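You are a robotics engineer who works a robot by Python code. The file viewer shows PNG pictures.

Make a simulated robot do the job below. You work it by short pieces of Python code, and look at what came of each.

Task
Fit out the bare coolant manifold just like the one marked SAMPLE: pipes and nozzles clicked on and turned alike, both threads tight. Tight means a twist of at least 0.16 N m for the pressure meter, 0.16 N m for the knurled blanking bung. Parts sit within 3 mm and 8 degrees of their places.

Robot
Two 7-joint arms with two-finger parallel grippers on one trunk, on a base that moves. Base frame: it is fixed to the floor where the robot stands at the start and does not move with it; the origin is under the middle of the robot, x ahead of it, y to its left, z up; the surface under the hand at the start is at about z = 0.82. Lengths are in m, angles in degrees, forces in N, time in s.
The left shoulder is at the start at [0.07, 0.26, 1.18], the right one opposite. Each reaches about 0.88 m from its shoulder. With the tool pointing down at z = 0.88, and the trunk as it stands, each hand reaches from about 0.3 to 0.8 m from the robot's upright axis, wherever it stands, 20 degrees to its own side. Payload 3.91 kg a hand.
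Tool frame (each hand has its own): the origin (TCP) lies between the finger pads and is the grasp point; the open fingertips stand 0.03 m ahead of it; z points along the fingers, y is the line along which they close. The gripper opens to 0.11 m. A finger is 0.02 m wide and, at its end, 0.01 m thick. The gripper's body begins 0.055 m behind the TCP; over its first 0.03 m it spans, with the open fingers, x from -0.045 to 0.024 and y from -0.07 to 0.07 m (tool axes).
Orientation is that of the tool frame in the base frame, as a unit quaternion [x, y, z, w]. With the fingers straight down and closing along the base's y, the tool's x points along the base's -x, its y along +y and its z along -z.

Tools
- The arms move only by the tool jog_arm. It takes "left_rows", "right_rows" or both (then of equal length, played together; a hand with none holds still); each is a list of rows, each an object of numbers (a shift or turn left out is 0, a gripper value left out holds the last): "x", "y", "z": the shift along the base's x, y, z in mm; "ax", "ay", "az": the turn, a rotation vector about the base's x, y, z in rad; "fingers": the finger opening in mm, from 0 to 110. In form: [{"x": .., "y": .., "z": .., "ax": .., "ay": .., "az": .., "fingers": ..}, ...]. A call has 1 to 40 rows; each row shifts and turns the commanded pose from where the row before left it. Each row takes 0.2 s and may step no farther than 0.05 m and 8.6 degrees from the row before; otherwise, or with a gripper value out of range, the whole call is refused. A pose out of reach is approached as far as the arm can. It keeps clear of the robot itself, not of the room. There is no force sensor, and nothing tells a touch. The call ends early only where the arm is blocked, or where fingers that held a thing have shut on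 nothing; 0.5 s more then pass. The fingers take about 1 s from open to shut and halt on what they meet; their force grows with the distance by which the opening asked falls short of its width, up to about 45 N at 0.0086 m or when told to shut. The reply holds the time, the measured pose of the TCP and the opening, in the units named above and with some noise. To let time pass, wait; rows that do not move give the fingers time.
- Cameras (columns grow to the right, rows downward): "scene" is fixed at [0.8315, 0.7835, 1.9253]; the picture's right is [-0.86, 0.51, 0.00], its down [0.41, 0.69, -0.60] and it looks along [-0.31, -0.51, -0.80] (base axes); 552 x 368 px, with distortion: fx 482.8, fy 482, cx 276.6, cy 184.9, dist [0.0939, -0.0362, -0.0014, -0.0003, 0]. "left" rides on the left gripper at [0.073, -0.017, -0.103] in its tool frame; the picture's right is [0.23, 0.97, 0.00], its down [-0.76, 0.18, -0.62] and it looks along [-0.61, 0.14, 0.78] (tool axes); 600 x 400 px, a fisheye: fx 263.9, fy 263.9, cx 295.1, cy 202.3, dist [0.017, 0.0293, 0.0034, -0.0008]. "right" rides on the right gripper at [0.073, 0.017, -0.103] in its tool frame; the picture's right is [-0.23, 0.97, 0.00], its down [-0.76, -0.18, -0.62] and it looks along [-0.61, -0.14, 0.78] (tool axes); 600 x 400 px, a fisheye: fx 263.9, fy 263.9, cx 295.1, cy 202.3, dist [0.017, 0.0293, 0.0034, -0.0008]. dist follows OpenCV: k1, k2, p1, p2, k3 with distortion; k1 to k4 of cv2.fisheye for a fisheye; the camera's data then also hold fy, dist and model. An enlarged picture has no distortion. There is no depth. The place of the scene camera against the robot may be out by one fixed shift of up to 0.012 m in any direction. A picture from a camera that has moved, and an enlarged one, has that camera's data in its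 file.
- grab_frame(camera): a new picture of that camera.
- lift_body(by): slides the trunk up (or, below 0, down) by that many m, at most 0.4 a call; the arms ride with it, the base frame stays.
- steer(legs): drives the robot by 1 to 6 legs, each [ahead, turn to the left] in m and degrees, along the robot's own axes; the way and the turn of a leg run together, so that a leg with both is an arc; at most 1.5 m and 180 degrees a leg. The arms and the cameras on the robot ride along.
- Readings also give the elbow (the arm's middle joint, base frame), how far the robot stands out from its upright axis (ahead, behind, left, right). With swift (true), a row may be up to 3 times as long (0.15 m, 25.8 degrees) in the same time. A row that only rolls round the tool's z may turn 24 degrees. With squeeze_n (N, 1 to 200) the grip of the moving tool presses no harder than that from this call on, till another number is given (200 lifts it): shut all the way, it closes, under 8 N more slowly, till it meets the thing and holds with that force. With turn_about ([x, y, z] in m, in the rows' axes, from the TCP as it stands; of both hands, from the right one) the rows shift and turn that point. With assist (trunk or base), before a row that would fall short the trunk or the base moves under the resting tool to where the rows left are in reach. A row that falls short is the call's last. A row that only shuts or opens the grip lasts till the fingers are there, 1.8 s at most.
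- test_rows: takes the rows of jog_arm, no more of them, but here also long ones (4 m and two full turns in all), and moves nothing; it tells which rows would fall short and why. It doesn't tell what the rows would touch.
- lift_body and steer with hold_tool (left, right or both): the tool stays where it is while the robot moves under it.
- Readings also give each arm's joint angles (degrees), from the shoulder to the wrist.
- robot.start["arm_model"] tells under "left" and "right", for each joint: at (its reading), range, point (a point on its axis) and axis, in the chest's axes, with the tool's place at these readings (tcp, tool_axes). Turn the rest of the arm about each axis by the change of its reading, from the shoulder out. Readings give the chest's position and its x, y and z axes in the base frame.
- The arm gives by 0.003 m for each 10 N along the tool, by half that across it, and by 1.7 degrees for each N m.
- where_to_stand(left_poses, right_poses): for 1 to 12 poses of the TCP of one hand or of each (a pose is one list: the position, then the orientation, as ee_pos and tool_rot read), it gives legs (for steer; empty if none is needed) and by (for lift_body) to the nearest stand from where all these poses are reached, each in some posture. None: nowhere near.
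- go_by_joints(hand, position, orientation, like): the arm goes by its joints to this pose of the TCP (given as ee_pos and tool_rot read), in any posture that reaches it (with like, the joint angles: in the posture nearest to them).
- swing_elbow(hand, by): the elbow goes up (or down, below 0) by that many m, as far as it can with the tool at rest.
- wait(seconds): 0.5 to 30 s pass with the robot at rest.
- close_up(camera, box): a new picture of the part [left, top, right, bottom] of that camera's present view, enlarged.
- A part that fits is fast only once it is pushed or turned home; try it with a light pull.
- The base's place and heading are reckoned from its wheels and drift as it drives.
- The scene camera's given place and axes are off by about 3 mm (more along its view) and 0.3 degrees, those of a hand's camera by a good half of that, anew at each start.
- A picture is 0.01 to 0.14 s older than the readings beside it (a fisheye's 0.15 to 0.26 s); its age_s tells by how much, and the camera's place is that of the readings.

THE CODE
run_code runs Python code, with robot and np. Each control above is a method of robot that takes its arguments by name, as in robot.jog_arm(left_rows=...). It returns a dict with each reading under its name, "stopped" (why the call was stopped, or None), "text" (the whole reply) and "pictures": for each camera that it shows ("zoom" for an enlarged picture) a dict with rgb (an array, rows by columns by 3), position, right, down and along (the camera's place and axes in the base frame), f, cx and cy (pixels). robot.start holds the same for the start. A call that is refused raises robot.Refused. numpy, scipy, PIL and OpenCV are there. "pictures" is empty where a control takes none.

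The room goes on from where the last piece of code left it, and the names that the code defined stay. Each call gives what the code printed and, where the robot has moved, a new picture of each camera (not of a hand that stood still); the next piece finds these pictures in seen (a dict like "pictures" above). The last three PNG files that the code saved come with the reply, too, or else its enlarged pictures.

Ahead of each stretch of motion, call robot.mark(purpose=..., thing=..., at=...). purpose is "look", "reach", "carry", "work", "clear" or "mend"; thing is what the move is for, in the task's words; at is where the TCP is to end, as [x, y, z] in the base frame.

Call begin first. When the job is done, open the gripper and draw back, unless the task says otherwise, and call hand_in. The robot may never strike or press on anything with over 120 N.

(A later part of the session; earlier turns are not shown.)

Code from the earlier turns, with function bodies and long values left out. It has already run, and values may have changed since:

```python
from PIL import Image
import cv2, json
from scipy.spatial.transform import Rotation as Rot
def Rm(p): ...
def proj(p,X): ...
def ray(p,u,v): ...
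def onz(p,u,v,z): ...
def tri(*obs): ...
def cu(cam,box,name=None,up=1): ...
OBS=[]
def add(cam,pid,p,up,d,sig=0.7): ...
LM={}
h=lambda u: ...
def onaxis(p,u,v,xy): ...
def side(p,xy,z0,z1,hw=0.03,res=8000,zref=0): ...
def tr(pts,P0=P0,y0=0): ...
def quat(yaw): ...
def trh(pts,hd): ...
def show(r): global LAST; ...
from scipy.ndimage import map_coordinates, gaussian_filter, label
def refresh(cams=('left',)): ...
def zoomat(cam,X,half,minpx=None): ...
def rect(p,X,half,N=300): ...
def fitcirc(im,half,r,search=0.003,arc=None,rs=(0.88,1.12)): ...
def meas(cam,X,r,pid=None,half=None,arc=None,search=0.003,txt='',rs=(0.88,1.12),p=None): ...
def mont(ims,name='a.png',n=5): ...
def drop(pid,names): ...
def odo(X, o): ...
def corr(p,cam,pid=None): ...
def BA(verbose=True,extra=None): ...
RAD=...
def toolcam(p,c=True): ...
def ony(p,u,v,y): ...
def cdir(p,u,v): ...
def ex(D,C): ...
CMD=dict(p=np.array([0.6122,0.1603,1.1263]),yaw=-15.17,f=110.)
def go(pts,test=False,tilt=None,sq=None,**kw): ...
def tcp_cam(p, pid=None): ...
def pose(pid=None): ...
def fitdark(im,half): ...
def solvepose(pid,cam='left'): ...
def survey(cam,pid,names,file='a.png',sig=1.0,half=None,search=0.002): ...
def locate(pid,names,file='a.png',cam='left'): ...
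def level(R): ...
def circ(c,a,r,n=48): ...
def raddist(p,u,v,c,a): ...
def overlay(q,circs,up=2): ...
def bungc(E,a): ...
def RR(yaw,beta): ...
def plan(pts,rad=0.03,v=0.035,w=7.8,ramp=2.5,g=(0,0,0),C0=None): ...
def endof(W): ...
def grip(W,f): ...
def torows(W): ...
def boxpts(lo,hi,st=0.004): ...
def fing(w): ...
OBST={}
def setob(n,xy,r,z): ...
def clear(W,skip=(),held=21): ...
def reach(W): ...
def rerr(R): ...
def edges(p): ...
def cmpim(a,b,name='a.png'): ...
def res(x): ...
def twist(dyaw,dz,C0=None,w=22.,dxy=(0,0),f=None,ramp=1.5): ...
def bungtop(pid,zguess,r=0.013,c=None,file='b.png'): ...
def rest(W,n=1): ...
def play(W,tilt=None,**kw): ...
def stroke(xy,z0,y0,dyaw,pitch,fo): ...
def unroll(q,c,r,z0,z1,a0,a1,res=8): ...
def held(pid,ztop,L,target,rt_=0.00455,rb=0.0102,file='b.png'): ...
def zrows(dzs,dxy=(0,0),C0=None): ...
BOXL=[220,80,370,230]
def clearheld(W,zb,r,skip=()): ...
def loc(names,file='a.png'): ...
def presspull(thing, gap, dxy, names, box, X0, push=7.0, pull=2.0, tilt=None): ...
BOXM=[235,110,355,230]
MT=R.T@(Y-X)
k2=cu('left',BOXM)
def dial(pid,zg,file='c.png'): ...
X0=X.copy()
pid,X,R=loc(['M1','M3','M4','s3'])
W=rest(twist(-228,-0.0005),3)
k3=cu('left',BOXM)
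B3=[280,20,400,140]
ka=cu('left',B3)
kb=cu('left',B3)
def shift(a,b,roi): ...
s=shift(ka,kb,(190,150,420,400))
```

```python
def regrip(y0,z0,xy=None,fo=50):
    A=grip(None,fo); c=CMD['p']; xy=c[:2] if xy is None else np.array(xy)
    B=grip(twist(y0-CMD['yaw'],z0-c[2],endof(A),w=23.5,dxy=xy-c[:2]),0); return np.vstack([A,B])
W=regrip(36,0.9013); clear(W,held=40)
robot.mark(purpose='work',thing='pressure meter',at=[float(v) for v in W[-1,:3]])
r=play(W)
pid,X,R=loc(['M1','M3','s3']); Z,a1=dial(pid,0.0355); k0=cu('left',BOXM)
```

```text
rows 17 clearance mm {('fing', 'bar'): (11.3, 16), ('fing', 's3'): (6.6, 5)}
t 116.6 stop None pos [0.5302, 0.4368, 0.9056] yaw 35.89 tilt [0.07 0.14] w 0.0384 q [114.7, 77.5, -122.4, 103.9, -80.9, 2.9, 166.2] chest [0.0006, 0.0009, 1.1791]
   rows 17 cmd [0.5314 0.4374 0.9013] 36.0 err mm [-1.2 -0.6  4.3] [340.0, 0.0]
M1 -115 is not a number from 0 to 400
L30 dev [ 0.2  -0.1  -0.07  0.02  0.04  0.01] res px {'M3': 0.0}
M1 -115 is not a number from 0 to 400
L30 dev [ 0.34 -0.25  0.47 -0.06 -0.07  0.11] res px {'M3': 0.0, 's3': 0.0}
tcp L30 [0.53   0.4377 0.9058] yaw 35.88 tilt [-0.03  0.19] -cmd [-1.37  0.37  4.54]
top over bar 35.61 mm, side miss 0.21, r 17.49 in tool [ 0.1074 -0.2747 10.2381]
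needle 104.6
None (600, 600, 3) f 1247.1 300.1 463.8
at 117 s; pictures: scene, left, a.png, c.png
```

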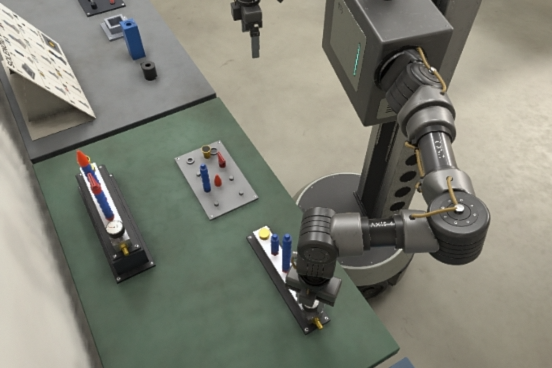

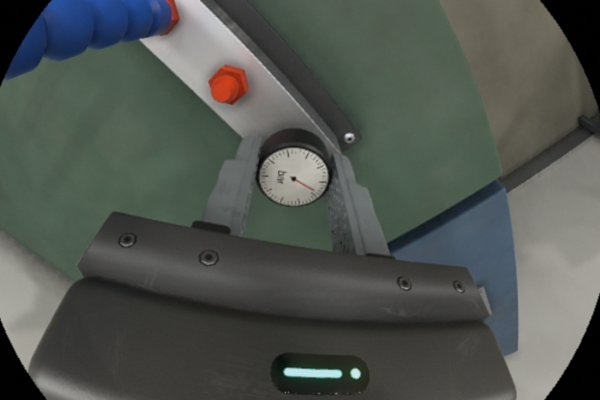

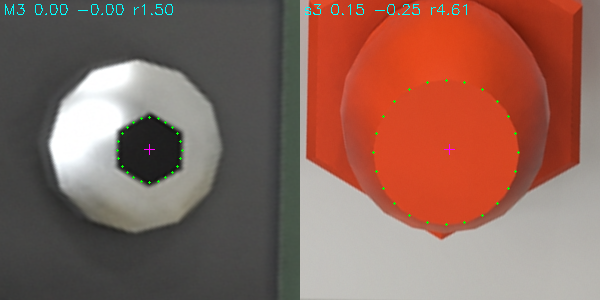

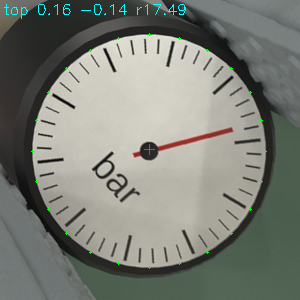

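```python
def needle_tool(p):
    q=toolcam(p); im=rect(q,[0,-0.00025,0.010],0.022,440).astype(float)
    m=(im[...,0]>1.6*im[...,1])&(im[...,0]>70); V,U=np.mgrid[:440,:440]; m&=np.hypot(U-220,V-220)<150
    P=np.stack([V[m],U[m]],1).astype(float); d=np.linalg.svd(P-P.mean(0),full_matrices=False)[2][0]; d*=np.sign(d@(P.mean(0)-219.5))
    return np.degrees(np.arctan2(d[1],d[0]))
wrap=lambda a:(a+180)%360-180
r=play(twist(-294,-0.00122)); refresh(('left',)); k1=cu('left',BOXM); sl=wrap(needle_tool(k1)-needle_tool(k0)); print('slip',sl)
if abs(sl)<3:
    r=play(regrip(36,CMD['p'][2]-0.0005)); refresh(('left',)); k0=cu('left',BOXM)
    pid,X,R=loc(['M3','s3']); Z,a1=dial(pid,0.0344)
    r=play(twist(-294,-0.00122)); refresh(('left',)); k1=cu('left',BOXM); sl=wrap(needle_tool(k1)-needle_tool(k0)); print('slip',sl)
cmpim(k0,k1,'b.png')
```

```text
t 120.2 stop None pos [0.5309, 0.4385, 0.9043] yaw 101.77 tilt [-0.25  0.06] w 0.0384 q [123.8, 75.7, -135.3, 104.2, -76.3, 4.7, -127.2] chest [0.0003, 0.0011, 1.1796]
   rows 15 cmd [0.5314 0.4374 0.9001] -258.0 err mm [-0.5  1.1  4.2] [40.0, -300.0]
None (600, 600, 3) f 1247.1 300.1 463.8
slip -0.021364451762877934
t 125.1 stop None pos [0.5298, 0.4378, 0.906] yaw 36.25 tilt [-0.14  0.07] w 0.039 q [113.9, 77.4, -121.7, 103.7, -80.8, 2.9, 166.3] chest [-0.0002, 0.0009, 1.1806]
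   rows 17 cmd [0.5314 0.4374 0.8996] 36.0 err mm [-1.6  0.4  6.4] [340.0, 0.0]
None (600, 600, 3) f 1247.1 300.1 463.8
L31 dev [ 1.72  0.99 -0.11 -0.18  0.31  0.11] res px {'M3': 0.0}
L31 dev [ 1.93  0.73  0.66 -0.42  0.03  0.4 ] res px {'M3': 0.1, 's3': 0.1}
tcp L31 [0.5298 0.4376 0.9055] yaw 36.07 tilt [-0.13  0.12] -cmd [-1.56  0.21  5.87]
top over bar 34.50 mm, side miss 0.20, r 17.48 in tool [-0.1581 -0.2556 10.9659]
needle 170.6
t 128.9 stop None pos [0.5302, 0.4377, 0.9043] yaw 102.02 tilt [-0.07 -0.09] w 0.039 q [124.1, 75.8, -135.5, 104.2, -76.2, 4.8, -127.1] chest [0.0003, 0.0006, 1.1791]
   rows 15 cmd [0.5314 0.4374 0.8984] -258.0 err mm [-1.2  0.3  5.9] [40.0, -300.0]
None (600, 600, 3) f 1247.1 300.1 463.8
slip -0.22944588118684806
at 129 s; pictures: scene, left, a.png, c.png, b.png
```

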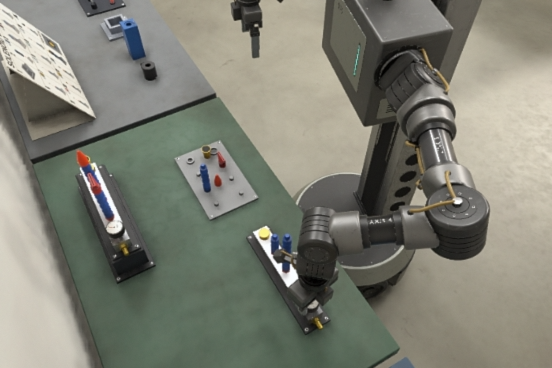

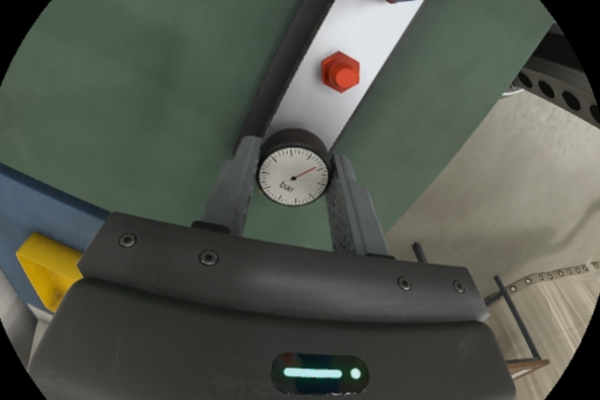

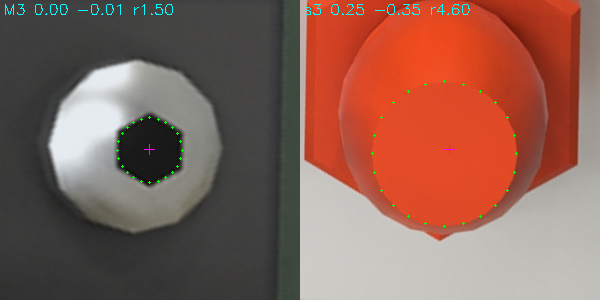

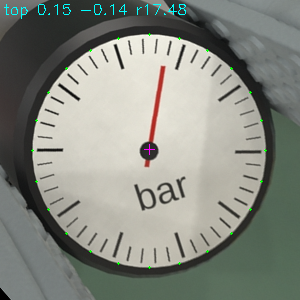

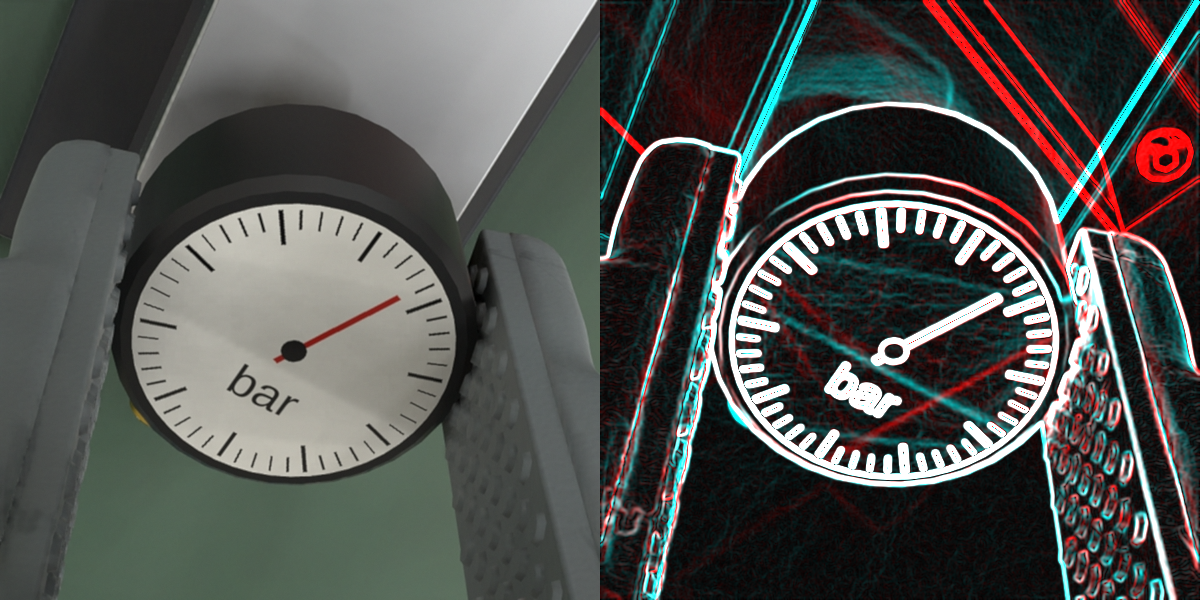

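```python
r=play(regrip(36,CMD['p'][2]-0.0015)); refresh(('left',)); k0=cu('left',BOXM)
pid,X,R=loc(['M3','s3']); Z,a1=dial(pid,0.0332)
d=-((a1+27.7)%360); print('turn',d)
r=play(rest(twist(d,d/360*0.0015,ramp=2.5),3)); refresh(('left',)); k1=cu('left',BOXM); sl=wrap(needle_tool(k1)-needle_tool(k0)); print('slip',sl); pose()
cmpim(k0,k1,'b.png')
```

```text
t 133.9 stop None pos [0.5308, 0.4383, 0.9025] yaw 36.11 tilt [0.07 0.14] w 0.0391 q [113.8, 77.5, -122.2, 103.8, -80.2, 2.6, 166.4] chest [-0.001, 0.0011, 1.1809]
   rows 17 cmd [0.5314 0.4374 0.8969] 36.0 err mm [-0.6  0.9  5.6] [340.0, 0.0]
None (600, 600, 3) f 1247.1 300.1 463.8
L32 dev [ 0.1  -0.35 -0.1   0.07  0.02 -0.01] res px {'M3': 0.0}
L32 dev [ 0.18 -0.41  0.35  0.23  0.1  -0.2 ] res px {'M3': 0.1, 's3': 0.0}
tcp L32 [0.53   0.4377 0.9025] yaw 36.05 tilt [0.05 0.15] -cmd [-1.4   0.37  5.6 ]
top over bar 33.42 mm, side miss 0.21, r 17.49 in tool [ 0.0847 -0.2748  9.0504]
needle -123.2
turn -264.45817473092
t 137.6 stop None pos [0.5302, 0.4375, 0.9014] yaw 131.48 tilt [-0.06  0.15] w 0.0391 q [121.1, 76.3, -132.2, 104.2, -77.0, 3.8, -97.5] chest [0.0007, 0.0007, 1.1799]
   rows 18 cmd [0.5314 0.4374 0.8958] -228.46 err mm [-1.2  0.1  5.6] [70.0, -270.0]
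None (600, 600, 3) f 1247.1 300.1 463.8
slip 0.003117961798778879
tcp None [0.5302 0.4376 0.9028] yaw 131.61 tilt [-0.07  0.09] -cmd [-1.18  0.27  7.08]
at 138 s; pictures: scene, left, a.png, c.png, b.png
```

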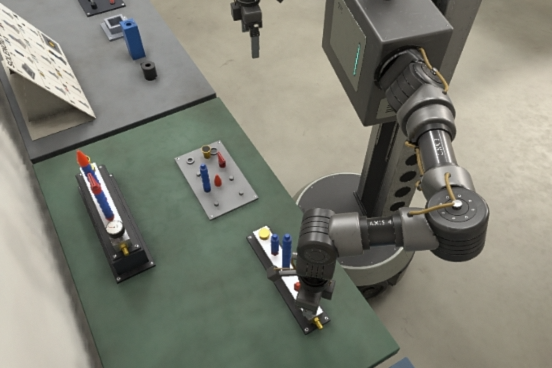

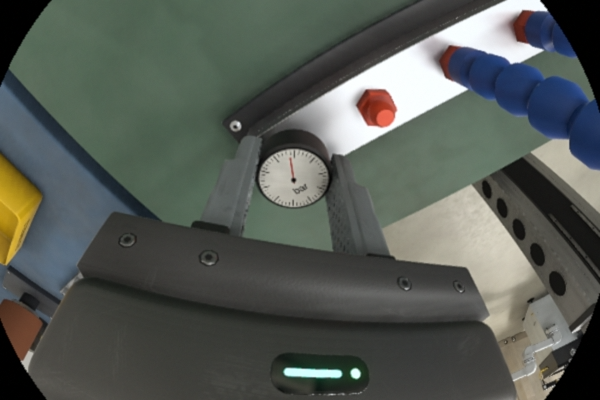

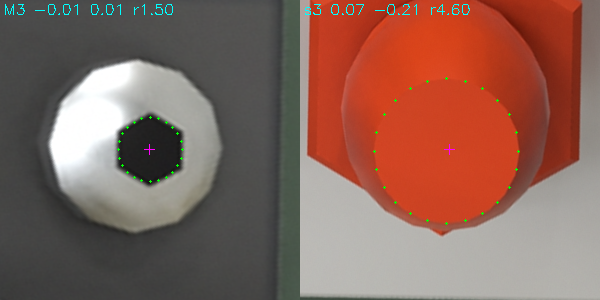

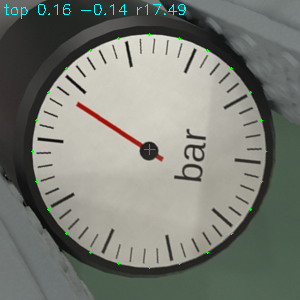

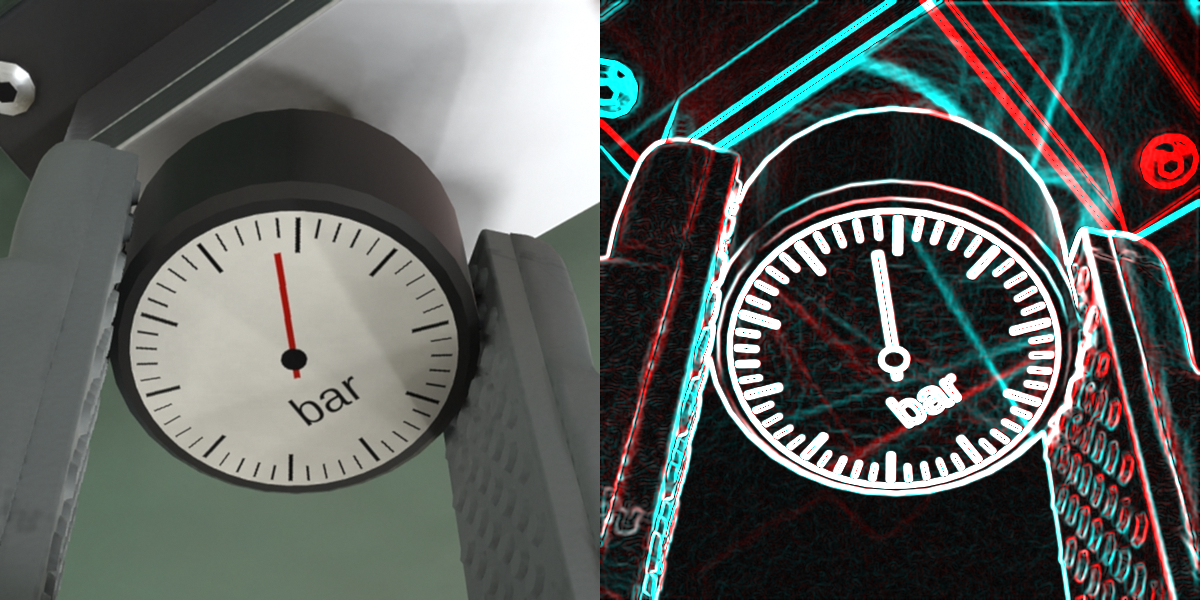

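```python
pid,X,R=loc(['M4','s3']); Z,a1=dial(pid,0.0323)
r=play(rest(twist(-7,0,w=5),3)); pid,X,R=loc(['M4','s3']); Z,a2=dial(pid,0.0323); k1=cu('left',BOXM); sl=wrap(needle_tool(k1)-needle_tool(k0)); print('slip',sl)
```

```text
L33 dev [ 0.57 -0.23  0.06  0.04  0.1   0.04] res px {'M4': 0.0}
L33 dev [ 0.34 -0.57  0.99 -0.19  0.27 -0.29] res px {'M4': 0.1, 's3': 0.1}
tcp L33 [0.5298 0.4374 0.9017] yaw 131.64 tilt [-0.08  0.09] -cmd [-1.54  0.08  5.96]
top over bar 32.44 mm, side miss 0.09, r 17.54 in tool [-0.0769 -0.2695  9.2908]
needle -27.6
t 138.9 stop None pos [0.531, 0.4375, 0.9018] yaw 125.23 tilt [0.05 0.1 ] w 0.0383 q [122.1, 76.1, -133.8, 104.2, -76.2, 4.0, -104.0] chest [0.001, 0.0003, 1.1808]
   rows 6 cmd [0.5314 0.4374 0.8958] -235.46 err mm [-0.4  0.1  6. ] [60.0, -270.0]
L34 dev [ 0.97 -1.23 -0.1   0.22  0.17  0.1 ] res px {'M4': 0.0}
L34 dev [ 0.64 -1.86  0.94 -0.94  0.96 -1.5 ] res px {'M4': 0.4, 's3': 0.3}
tcp L34 [0.5295 0.438  0.9015] yaw 125.07 tilt [-0.1   0.18] -cmd [-1.91  0.64  5.7 ]
top over bar 32.28 mm, side miss 0.10, r 17.56 in tool [ 0.5893 -0.2439  9.1916]
needle -28.0
None (600, 600, 3) f 1247.1 300.1 463.8
slip -6.207401707855922
at 139 s; pictures: scene, left, a.png, c.png
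```

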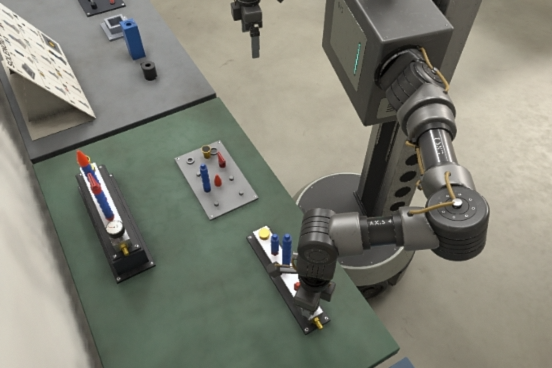

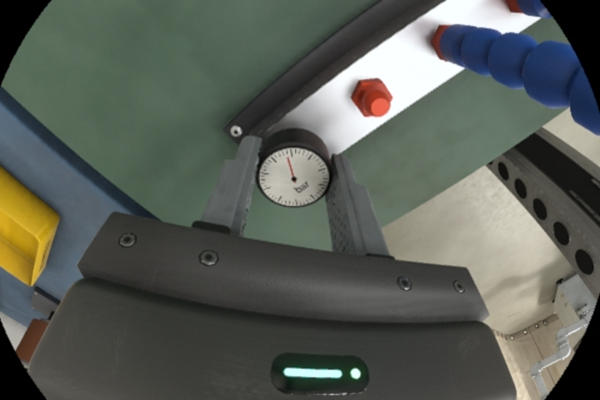

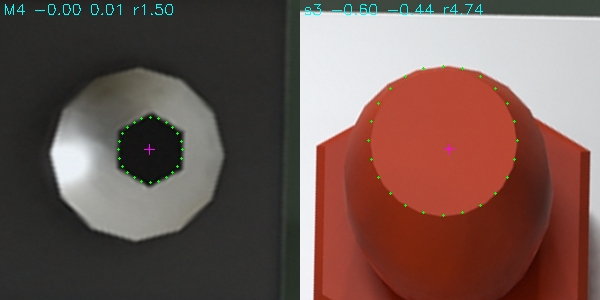

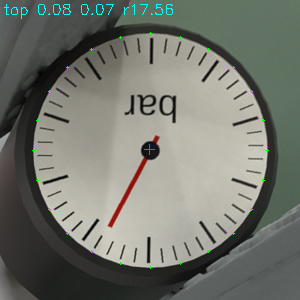

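```python
robot.mark(purpose='clear',thing='pressure meter',at=[float(CMD['p'][0]),float(CMD['p'][1]),0.96])
Ra=R.copy(); BW=[200,10,460,200]; ka=cu('left',BW)
r=play(grip(None,52))
pid,X,R=loc(['M4','s3']); Z,a2=dial(pid,0.0323); kb=cu('left',BW); cmpim(ka,kb,'b.png')
print('spring-back deg',np.degrees(Rot.from_matrix(R@Ra.T).as_rotvec()))
```

```text
None (600, 600, 3) f 456.1 205.8 531.6
t 139.7 stop None pos [0.5304, 0.4378, 0.9012] yaw 124.56 tilt [-0.1   0.05] w 0.0524 q [122.0, 76.1, -133.8, 104.3, -76.1, 4.0, -104.4] chest [0.001, 0.0, 1.1807]
   rows 1 cmd [0.5314 0.4374 0.8958] -235.46 err mm [-1.   0.4  5.4] [60.0, -270.0]
L35 dev [ 0.56 -0.79 -0.08  0.14  0.1   0.06] res px {'M4': 0.0}
L35 dev [ 0.62 -1.41 -0.79 -2.55  1.64 -4.62] res px {'M4': 0.8, 's3': 0.6}
tcp L35 [0.529  0.4369 0.9012] yaw 124.76 tilt [-0.22  0.29] -cmd [-2.41 -0.44  5.45]
top over bar 32.46 mm, side miss 0.01, r 17.54 in tool [ 0.032  -1.1744  8.7539]
needle -27.8
None (600, 600, 3) f 456.1 205.8 531.6
spring-back deg [ 0.1123  0.1197 -0.3093]
at 140 s; pictures: scene, left, a.png, c.png, b.png
```

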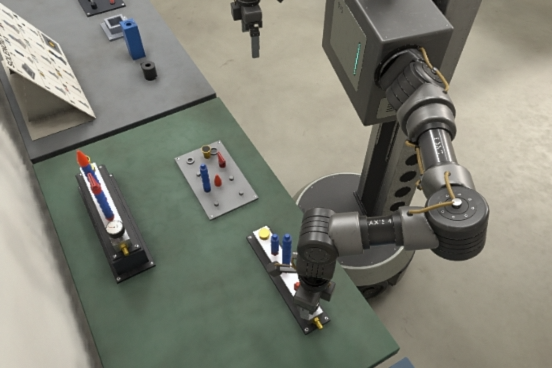

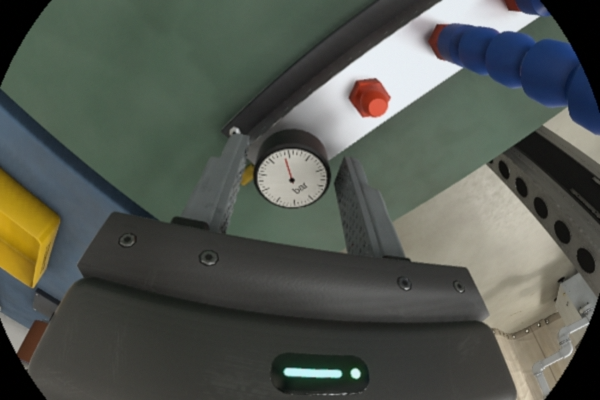

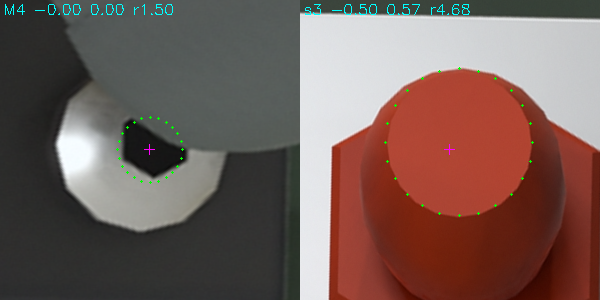

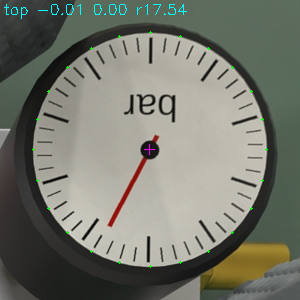

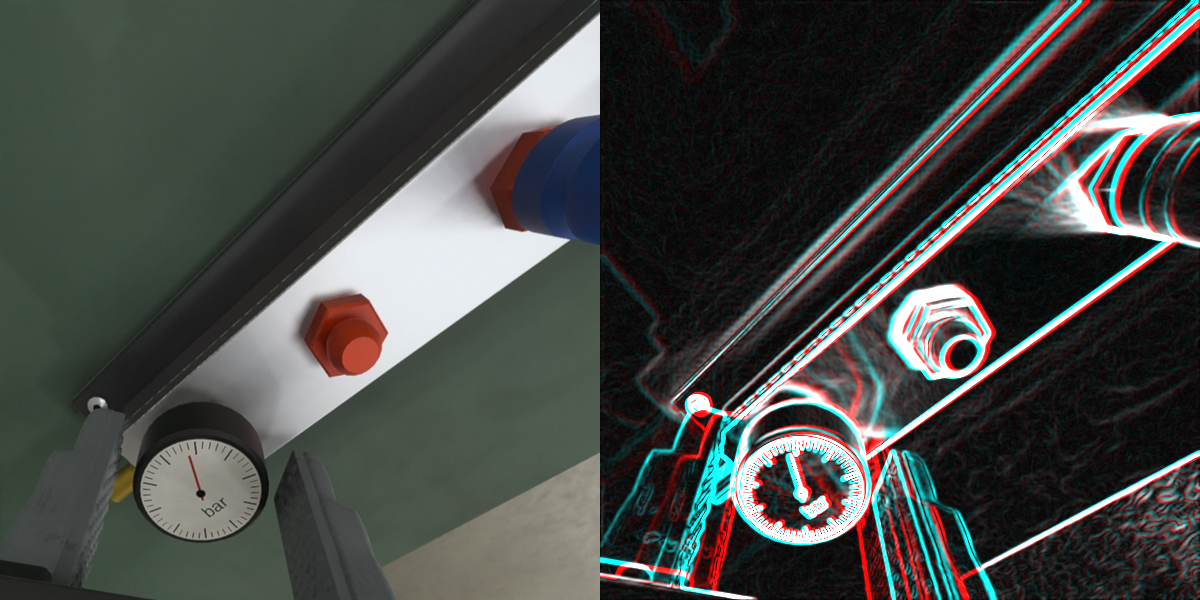

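```python
OBS[:]=[o for o in OBS if o[1] not in ('L33','L34','L35')]
setob('met',LM['hm'],0.0205,LM['hm'][2]+0.0325)
OFF=np.array([-0.0008,-0.0008,0.0055]); t=LM['pm']-[0,0,0.020]-OFF; c=CMD['p']
W=rest(plan([(c[0],c[1],0.96,-235,52,1.5),(0.635,0.40,0.99,-237,46),(t[0],t[1],1.005,-248,38),(t[0],t[1],t[2]+0.004,-248,38,1.6)],rad=[0.03,0.06,0.035],v=0.04),2)
o=clear(W); assert min(v[0] for v in o.values())>3
robot.mark(purpose='reach',thing='medium pipe',at=[float(v) for v in t])
r=play(W)
```

```text
rows 23 clearance mm {('fing', 'met'): (4.5, 1), ('fing', 'bar'): (10.9, 0), ('fing', 'pm'): (8.0, 17), ('fing', 'cone'): (18.7, 20)}
t 144.4 stop None pos [0.5791, -0.0138, 0.9236] yaw 112.27 tilt [0.03 0.25] w 0.0381 q [106.8, 13.3, -119.3, 89.4, -65.1, 16.5, -67.0] chest [0.0002, 0.0002, 1.1812]
   rows 23 cmd [ 0.581  -0.0129  0.9189] -248.0 err mm [-1.9 -0.9  4.7] [110.0, -240.0]
at 144 s; pictures: scene, left
```

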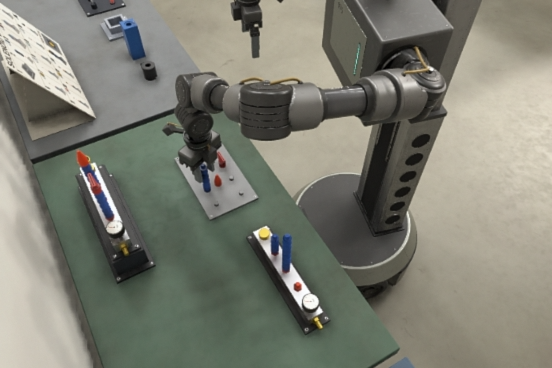

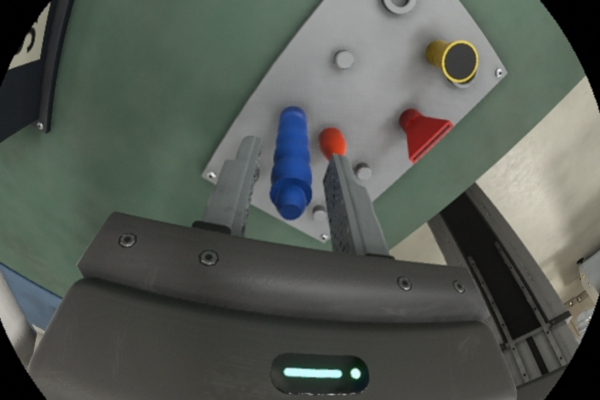

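```python
pid,X,R=loc(['T1','T3','T4','pm','yel']); print('pm in tool',R.T@(LM['pm']-X)*1000)
FC=np.mean([LM[k] for k in ('f1','f2','f3','f4')],0)
def slot(cam,pid,C,file='c.png'):
    p=zoomat(cam,C,0.025); im=rect(corr(p,cam,pid),C,0.025,750); f=im.astype(float)
    red=f[...,0]-f[...,1]; red=gaussian_filter(red,1); lab,n=label(red<0.5*np.percentile(red[330:420,100:650],85))
    best=None
    for i in range(1,n+1):
        m=lab==i
        if 6000<m.sum()<40000:
            P=np.argwhere(m).astype(float); u,sv,vt=np.linalg.svd(P-P.mean(0),full_matrices=False)
            if sv[0]/sv[1]>8 and np.linalg.norm(P.mean(0)-375)<90: best=(P.mean(0),vt[0],sv[0]/np.sqrt(len(P))*np.sqrt(12)/15)
    Image.fromarray(im).save(file)
    if best is None: print('no slot'); return
    c,d,L=best; d=d*np.sign(d[1]); Y=C+np.r_[(c-374.5)/15000,0]; a=np.degrees(np.arctan2(d[1],d[0])); print('slot',Y,'angle %.2f len %.1f'%(a,L)); return Y,a
FL=slot('left',pid,FC)
d=LM['pm']-X; assert np.linalg.norm(d[:2])<0.003; c=CMD['p']+[d[0],d[1],0]; dz=d[2]-0.020
W=np.array([np.r_[c+[0,0,dz*0.6],-248,32,0],np.r_[c+[0,0,dz],-248,26,0],np.r_[c+[0,0,dz],-248,0,0]])
r=play(W,tilt=level(R)*0.5,squeeze_n=200)
assert 0.017<r['left_gripper_width']<0.022
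pid,X,R=loc(['T1','T4','yel']); zt=X[2]-LM['pm'][2]
T,B=held(pid,zt,0.112,LM['pm'],rb=0.0105); k0=cu('left',BOXL)
```

```text
L36 dev [-0.19 -0.06 -0.23 -1.11  0.27 -0.05] res px {'T1': 0.3, 'T3': 0.5, 'T4': 0.3}
L36 dev [-0.35 -0.02 -0.2  -0.99  0.82  0.41] res px {'T1': 0.8, 'T3': 0.3, 'T4': 0.2, 'pm': 0.2, 'yel': 0.9}
tcp L36 [ 0.5787 -0.0141  0.9241] yaw 112.28 tilt [-0.06  0.26] -cmd [-2.31 -1.24  5.16]
pm in tool [  0.0948  -1.5785 -16.3349]
slot [ 0.5028 -0.0725  0.8702] angle 88.94 len 36.1
t 145.5 stop None pos [0.5804, -0.0129, 0.922] yaw 112.02 tilt [0.03 0.25] w 0.0183 q [106.5, 13.3, -119.5, 89.2, -64.9, 16.4, -67.7] chest [0.0002, 0.0003, 1.1812]
   rows 3 cmd [ 0.5825 -0.0124  0.9152] -248.0 err mm [-2.1 -0.5  6.8] [110.0, -240.0]
L37 dev [ 1.1  -0.9   0.6  -0.01  0.54 -0.95] res px {'T1': 0.1, 'T4': 0.1}
L37 dev [ 1.26 -0.88  0.58  0.14  0.01 -1.16] res px {'T1': 0.4, 'T4': 0.1, 'yel': 0.3}
tcp L37 [ 0.5797 -0.0131  0.9212] yaw 111.77 tilt [0.09 0.25] -cmd [-2.84 -0.69  5.96]
top in tool [ -0.47  -0.3  -19.2 ] foot in tool [ 0.43  0.29 92.79] top-target [-0.45  1.01 -0.  ] foot-target [  -0.49    0.44 -112.  ]
None (600, 600, 3) f 958.1 300.0 492.7
at 146 s; pictures: scene, left, c.png, a.png, b.png
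```

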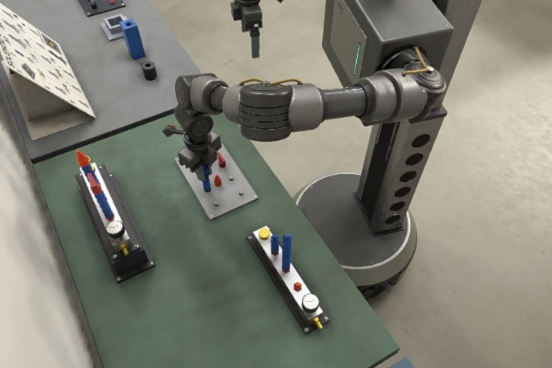

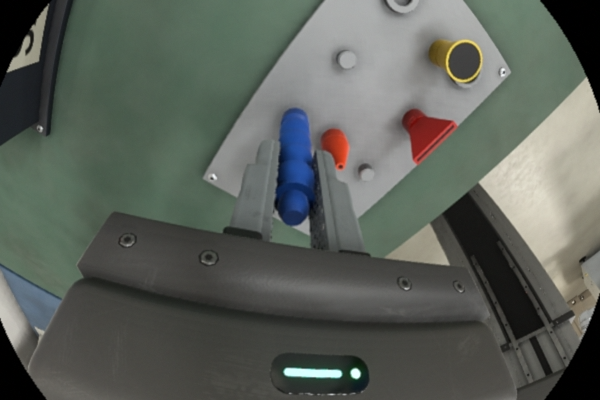

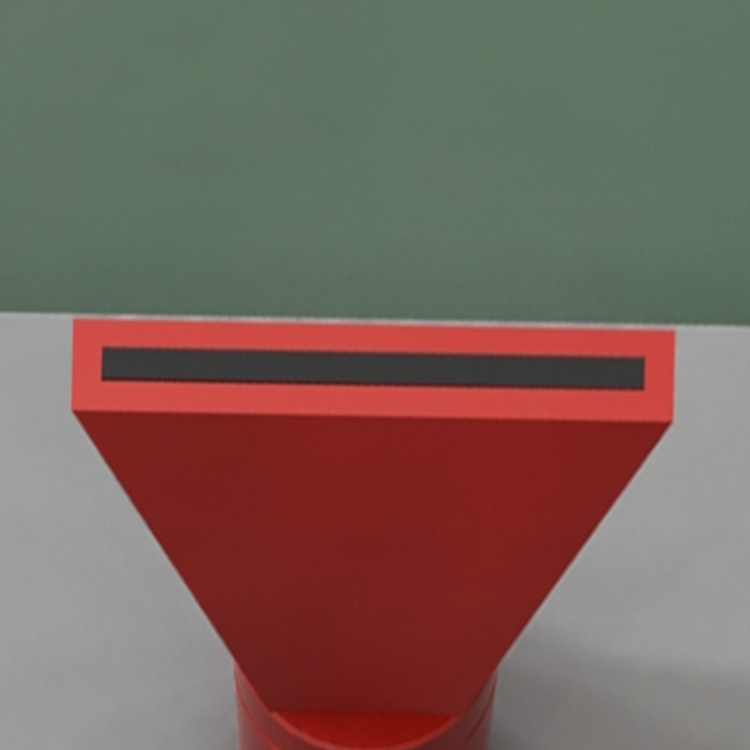

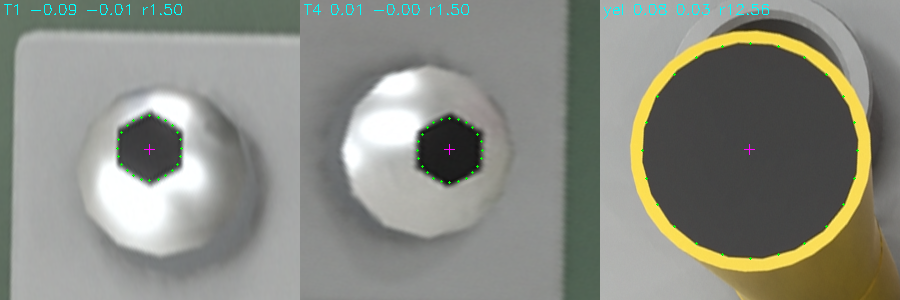

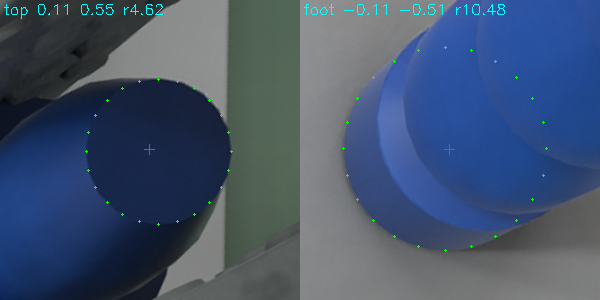

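```python
OBST.pop('pm'); c=CMD['p']; OFF=np.array([-0.0022,-0.0003,0.0057]); t=LM['s3']+[0,0,0.004+0.112+zt]-OFF
W=rest(plan([(c[0],c[1],0.995,-248,0,1.8),(0.615,t[1]+0.005,1.005,-248,0,1.1),(t[0],t[1],1.005,-248,0,1.4),(t[0],t[1],t[2],-248,0,2.5)],rad=[0.04,0.07,0.022],v=0.04),2)
def tw(W,OFF): V=W.copy(); V[:,:3]+=OFF; return V
o=clear(tw(W,OFF)); o2=clearheld(W,0.112+zt,0.0105,('s3',)); clear(tw(zrows([-16],C0=endof(W)),OFF))
assert min([v[0] for v in o.values()]+list(o2.values()))>8
robot.mark(purpose='carry',thing='medium pipe',at=[float(v) for v in t+OFF-[0,0,0.016]])
r=play(W)
refresh(('left','scene','right')); k1=cu('left',BOXL); cmpim(k0,k1,'b.png')
```

```text
rows 23 clearance mm {('body', 's2'): (20.0, 22)}
held clearance {'cone': 16.7, 'met': 23.8}
rows 1 clearance mm {('body', 's2'): (16.1, 0)}
t 150.2 stop None pos [0.5306, 0.3826, 0.9783] yaw 111.76 tilt [ 0. -0.] w 0.0183 q [134.7, 68.8, -136.5, 111.9, -80.8, 12.2, -105.3] chest [0.0004, 0.0007, 1.1813]
   rows 23 cmd [0.5312 0.3828 0.9734] -248.0 err mm [-0.6 -0.2  4.9] [60.0, -270.0]
None (600, 600, 3) f 958.1 300.0 492.7
at 150 s; pictures: scene, left, b.png
```

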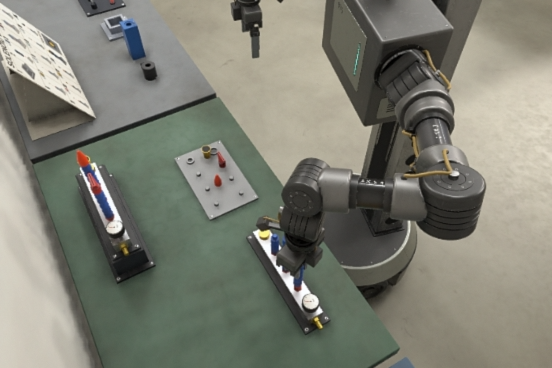

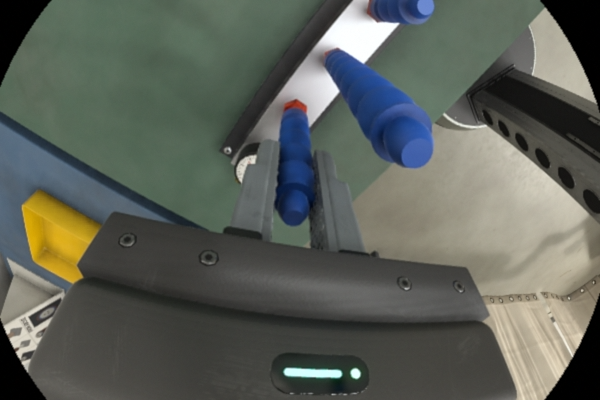

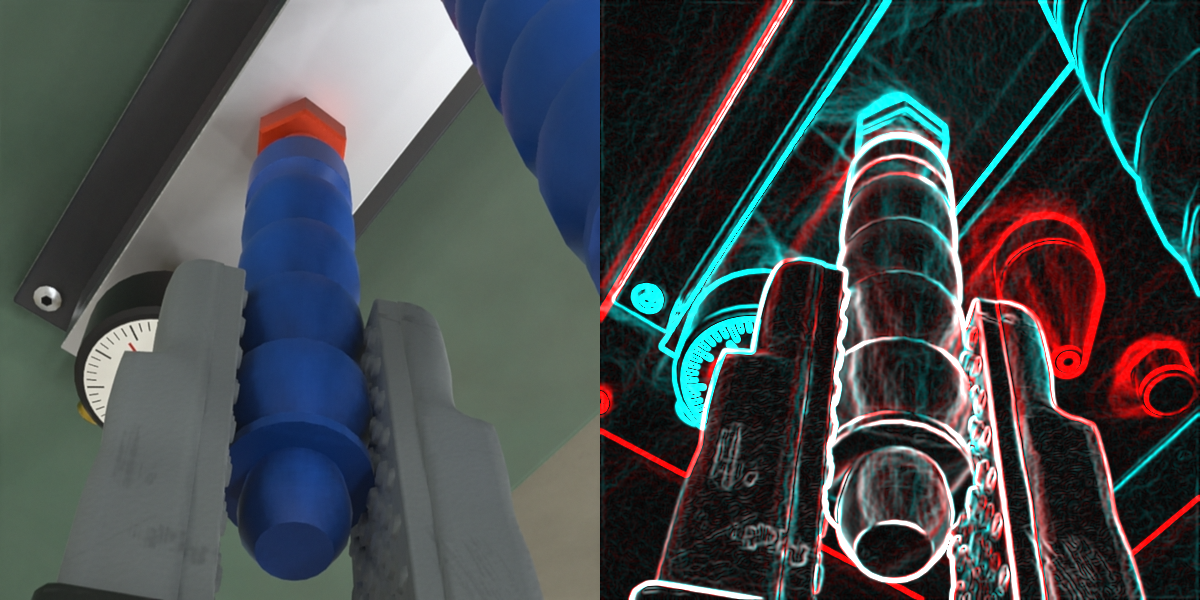

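```python
pid,X,R=loc(['M4','p1','p2'])
T,B=held(pid,zt,0.112,LM['s3'],rb=0.0105)
def hexp(c,z,r=0.011): 
    a=np.radians(-1.05+60*np.arange(7)); P=np.stack([c[0]+r*np.cos(a),c[1]+r*np.sin(a),0*a+z],1); return np.vstack([np.linspace(P[i],P[i+1],5) for i in range(6)])
p=zoomat('left',LM['s3'],0.02); A=overlay(corr(p,'left',pid),[hexp(LM['s3'],0.8693)],1)
p=zoomat('scene',LM['s3'],0.02); Bq=side(corr(p,'scene'),LM['s3'],0.845,0.91,0.026,10000,LM['hb'][2])
Image.fromarray(np.hstack([A,Bq[:600]])).save('c.png')
```

```text
L38 dev [ 1.39 -0.13  0.32  0.02  0.39  0.08] res px {'M4': 0.0}
L38 dev [ 1.59 -0.64  0.   -1.59  0.15 -1.12] res px {'M4': 0.2, 'p1': 0.1, 'p2': 0.1}
tcp L38 [0.5295 0.3827 0.9788] yaw 111.76 tilt [-0.04  0.1 ] -cmd [-1.72 -0.18  5.46]
top in tool [ -0.47  -0.23 -19.2 ] foot in tool [ 0.29  0.18 92.8 ] top-target [  0.53   0.61 115.76] foot-target [ 0.37 -0.06  3.76]
at 150 s; pictures: a.png, b.png, c.png
```

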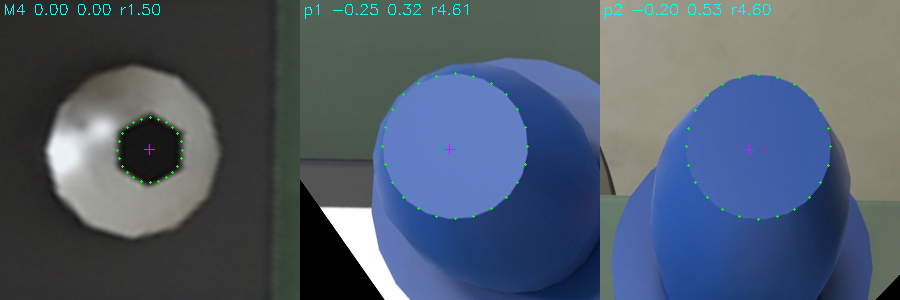

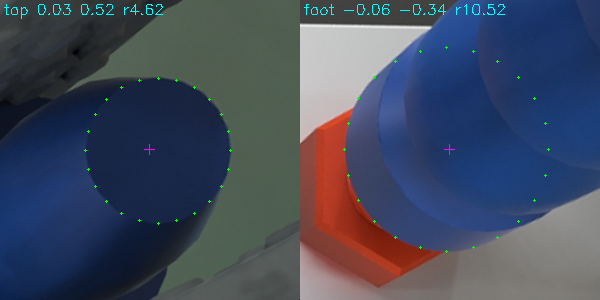

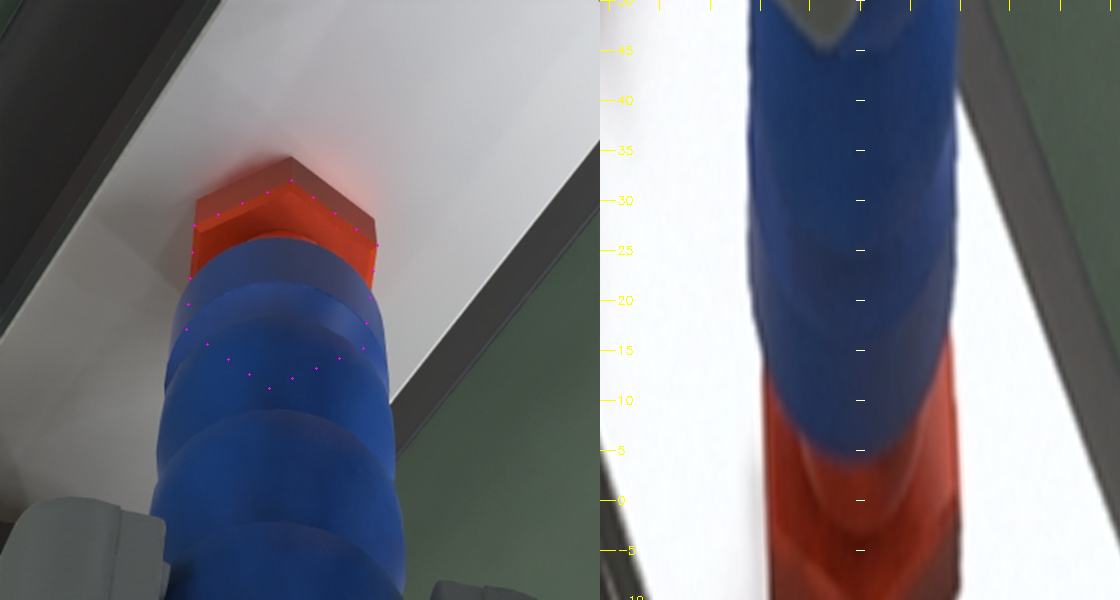

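```python
Xs=presspull('medium pipe',15.7,(-0.00055,0.00025),['M4','p1','p2'],BOXL,X)
```

```text
None (600, 600, 3) f 958.1 300.0 492.7
t 152.1 stop None pos [0.529, 0.3824, 0.9619] yaw 111.86 tilt [0.13 0.19] w 0.0183 q [131.9, 69.1, -136.6, 111.9, -78.9, 10.2, -105.1] chest [-0.0011, 0.0006, 1.1812]
   rows 9 cmd [0.5307 0.3831 0.9507] -248.0 err mm [-1.7 -0.7 11.2] [60.0, -270.0]
L39 dev [ 1.15  0.35  0.37 -0.11  0.32  0.02] res px {'M4': 0.0}
L39 dev [ 1.86  0.31  0.4  -0.64 -2.27  1.  ] res px {'M4': 0.3, 'p1': 0.3, 'p2': 0.1}
tcp L39 [0.5285 0.3825 0.9625] yaw 111.77 tilt [0.11 0.34] -cmd [-2.11 -0.56 11.79]
moved [ -0.939   -0.1328 -16.3767] seat -15.7
None (600, 600, 3) f 958.1 300.0 492.7
t 153.2 stop None pos [0.5292, 0.3826, 0.9619] yaw 111.76 tilt [-0.03  0.16] w 0.0183 q [132.1, 69.2, -136.4, 112.1, -79.2, 10.3, -105.0] chest [0.0002, 0.0004, 1.1801]
   rows 5 cmd [0.5307 0.3831 0.959 ] -248.0 err mm [-1.5 -0.5  2.9] [60.0, -270.0]
L40 dev [ 0.02  0.21  0.04 -0.06  0.01 -0.01] res px {'M4': 0.0}
L40 dev [ 0.71  0.26 -0.97 -0.47 -1.37 -0.43] res px {'M4': 0.1, 'p1': 0.1, 'p2': 0.1}
tcp L40 [0.5288 0.3828 0.9625] yaw 111.74 tilt [-0.06  0.2 ] -cmd [-1.84 -0.34  3.49]
pull moved [0.2747 0.2145 0.0295]
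None (600, 600, 3) f 958.1 300.0 492.7
at 153 s; pictures: scene, left, b.png, a.png, c.png
```

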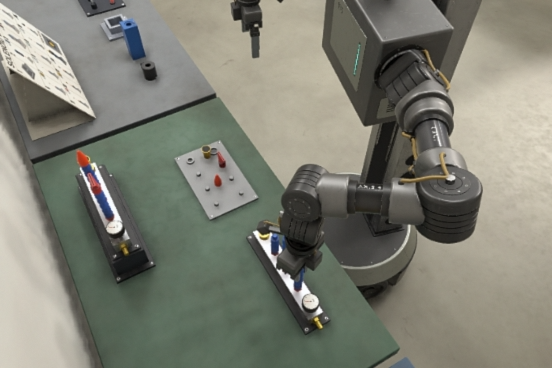

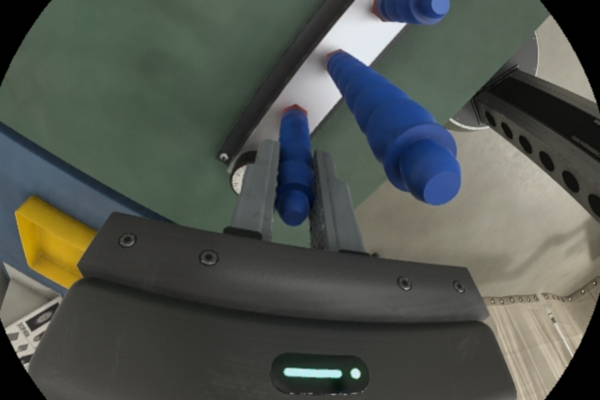

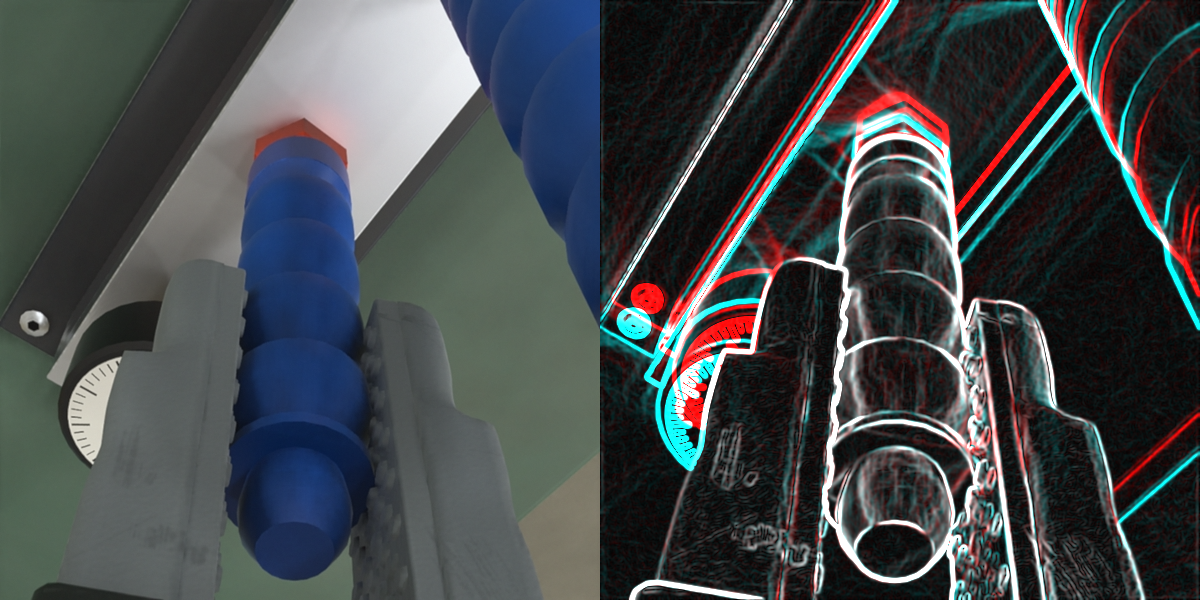

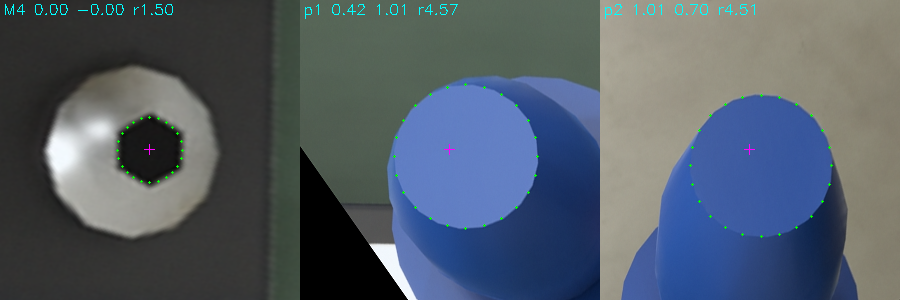

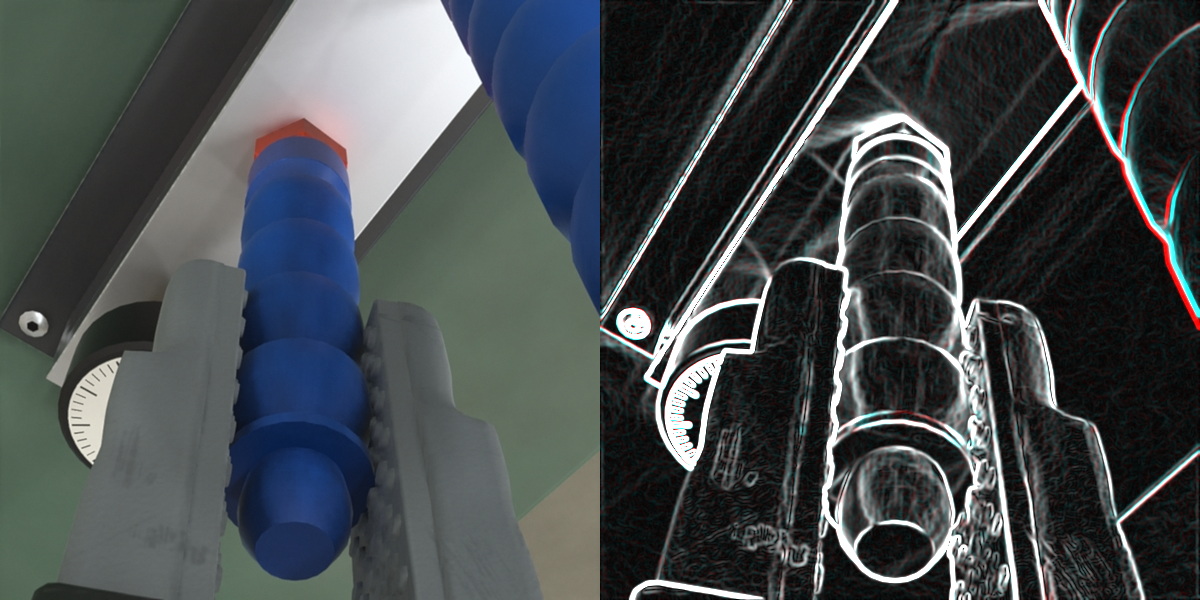

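```python
robot.mark(purpose='clear',thing='medium pipe',at=[float(Xs[0]),float(Xs[1]),1.06])
r=play(grip(None,38))
pid,X,R=loc(['M4','p1','p2']); print('sprang',(X-Xs)*1000)
Z=bungtop(pid,0.100,0.00455,LM['s3'])
assert (X-Xs)[2]>0.001
LM['p3']=LM['s3']+[0,0,0.100]; RAD['p3']=0.00455; setob('s3',LM['s3'],0.0105,LM['p3'][2])
OFF=np.array([-0.0022,-0.0013,0.006]); t=LM['yel']+[0,0,0.016]-OFF; c=CMD['p']
W=rest(plan([(c[0],c[1],1.085,-248,40,1.2),(t[0]+0.01,0.20,1.085,-246,44),(t[0],t[1],0.99,-240,44),(t[0],t[1],t[2]+0.005,-240,44,1.6)],rad=[0.025,0.08,0.05],v=0.04),2)
o=clear(tw(W,OFF)); assert min(v[0] for v in o.values())>5
robot.mark(purpose='reach',thing='yellow nozzle',at=[float(v) for v in t+OFF])
r=play(W)
```

```text
t 154.0 stop None pos [0.529, 0.3832, 0.9648] yaw 111.76 tilt [-0.03  0.16] w 0.0383 q [132.3, 69.2, -136.3, 112.0, -79.4, 10.5, -105.1] chest [0.0002, 0.0003, 1.1803]
   rows 1 cmd [0.5307 0.3831 0.959 ] -248.0 err mm [-1.7  0.1  5.8] [60.0, -270.0]
L41 dev [-0.02  0.58  0.1  -0.16  0.   -0.04] res px {'M4': 0.0}
L41 dev [ 0.87  0.45 -0.14 -0.85 -2.77 -0.31] res px {'M4': 0.2, 'p1': 0.1, 'p2': 0.2}
tcp L41 [0.5291 0.3828 0.9646] yaw 111.76 tilt [-0.02  0.2 ] -cmd [-1.59 -0.3   5.64]
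sprang [0.2468 0.0447 2.1451]
top over bar 100.06 mm, side miss 0.02, r 4.59 in tool [  0.1438   0.108  -17.7017]
rows 26 clearance mm {('fing', 's3'): (7.8, 0), ('body', 's2'): (16.2, 0), ('fing', 'yel'): (7.4, 25)}
t 159.3 stop None pos [0.5278, -0.1254, 0.8833] yaw 119.84 tilt [-0.02 -0.26] w 0.0441 q [105.3, -4.5, -125.3, 82.6, -55.1, 19.5, -46.7] chest [0.0001, 0.0003, 1.1787]
   rows 26 cmd [ 0.5284 -0.1251  0.8777] -240.0 err mm [-0.6 -0.3  5.6] [140.0, -230.0]
at 159 s; pictures: scene, left, a.png, b.png
```

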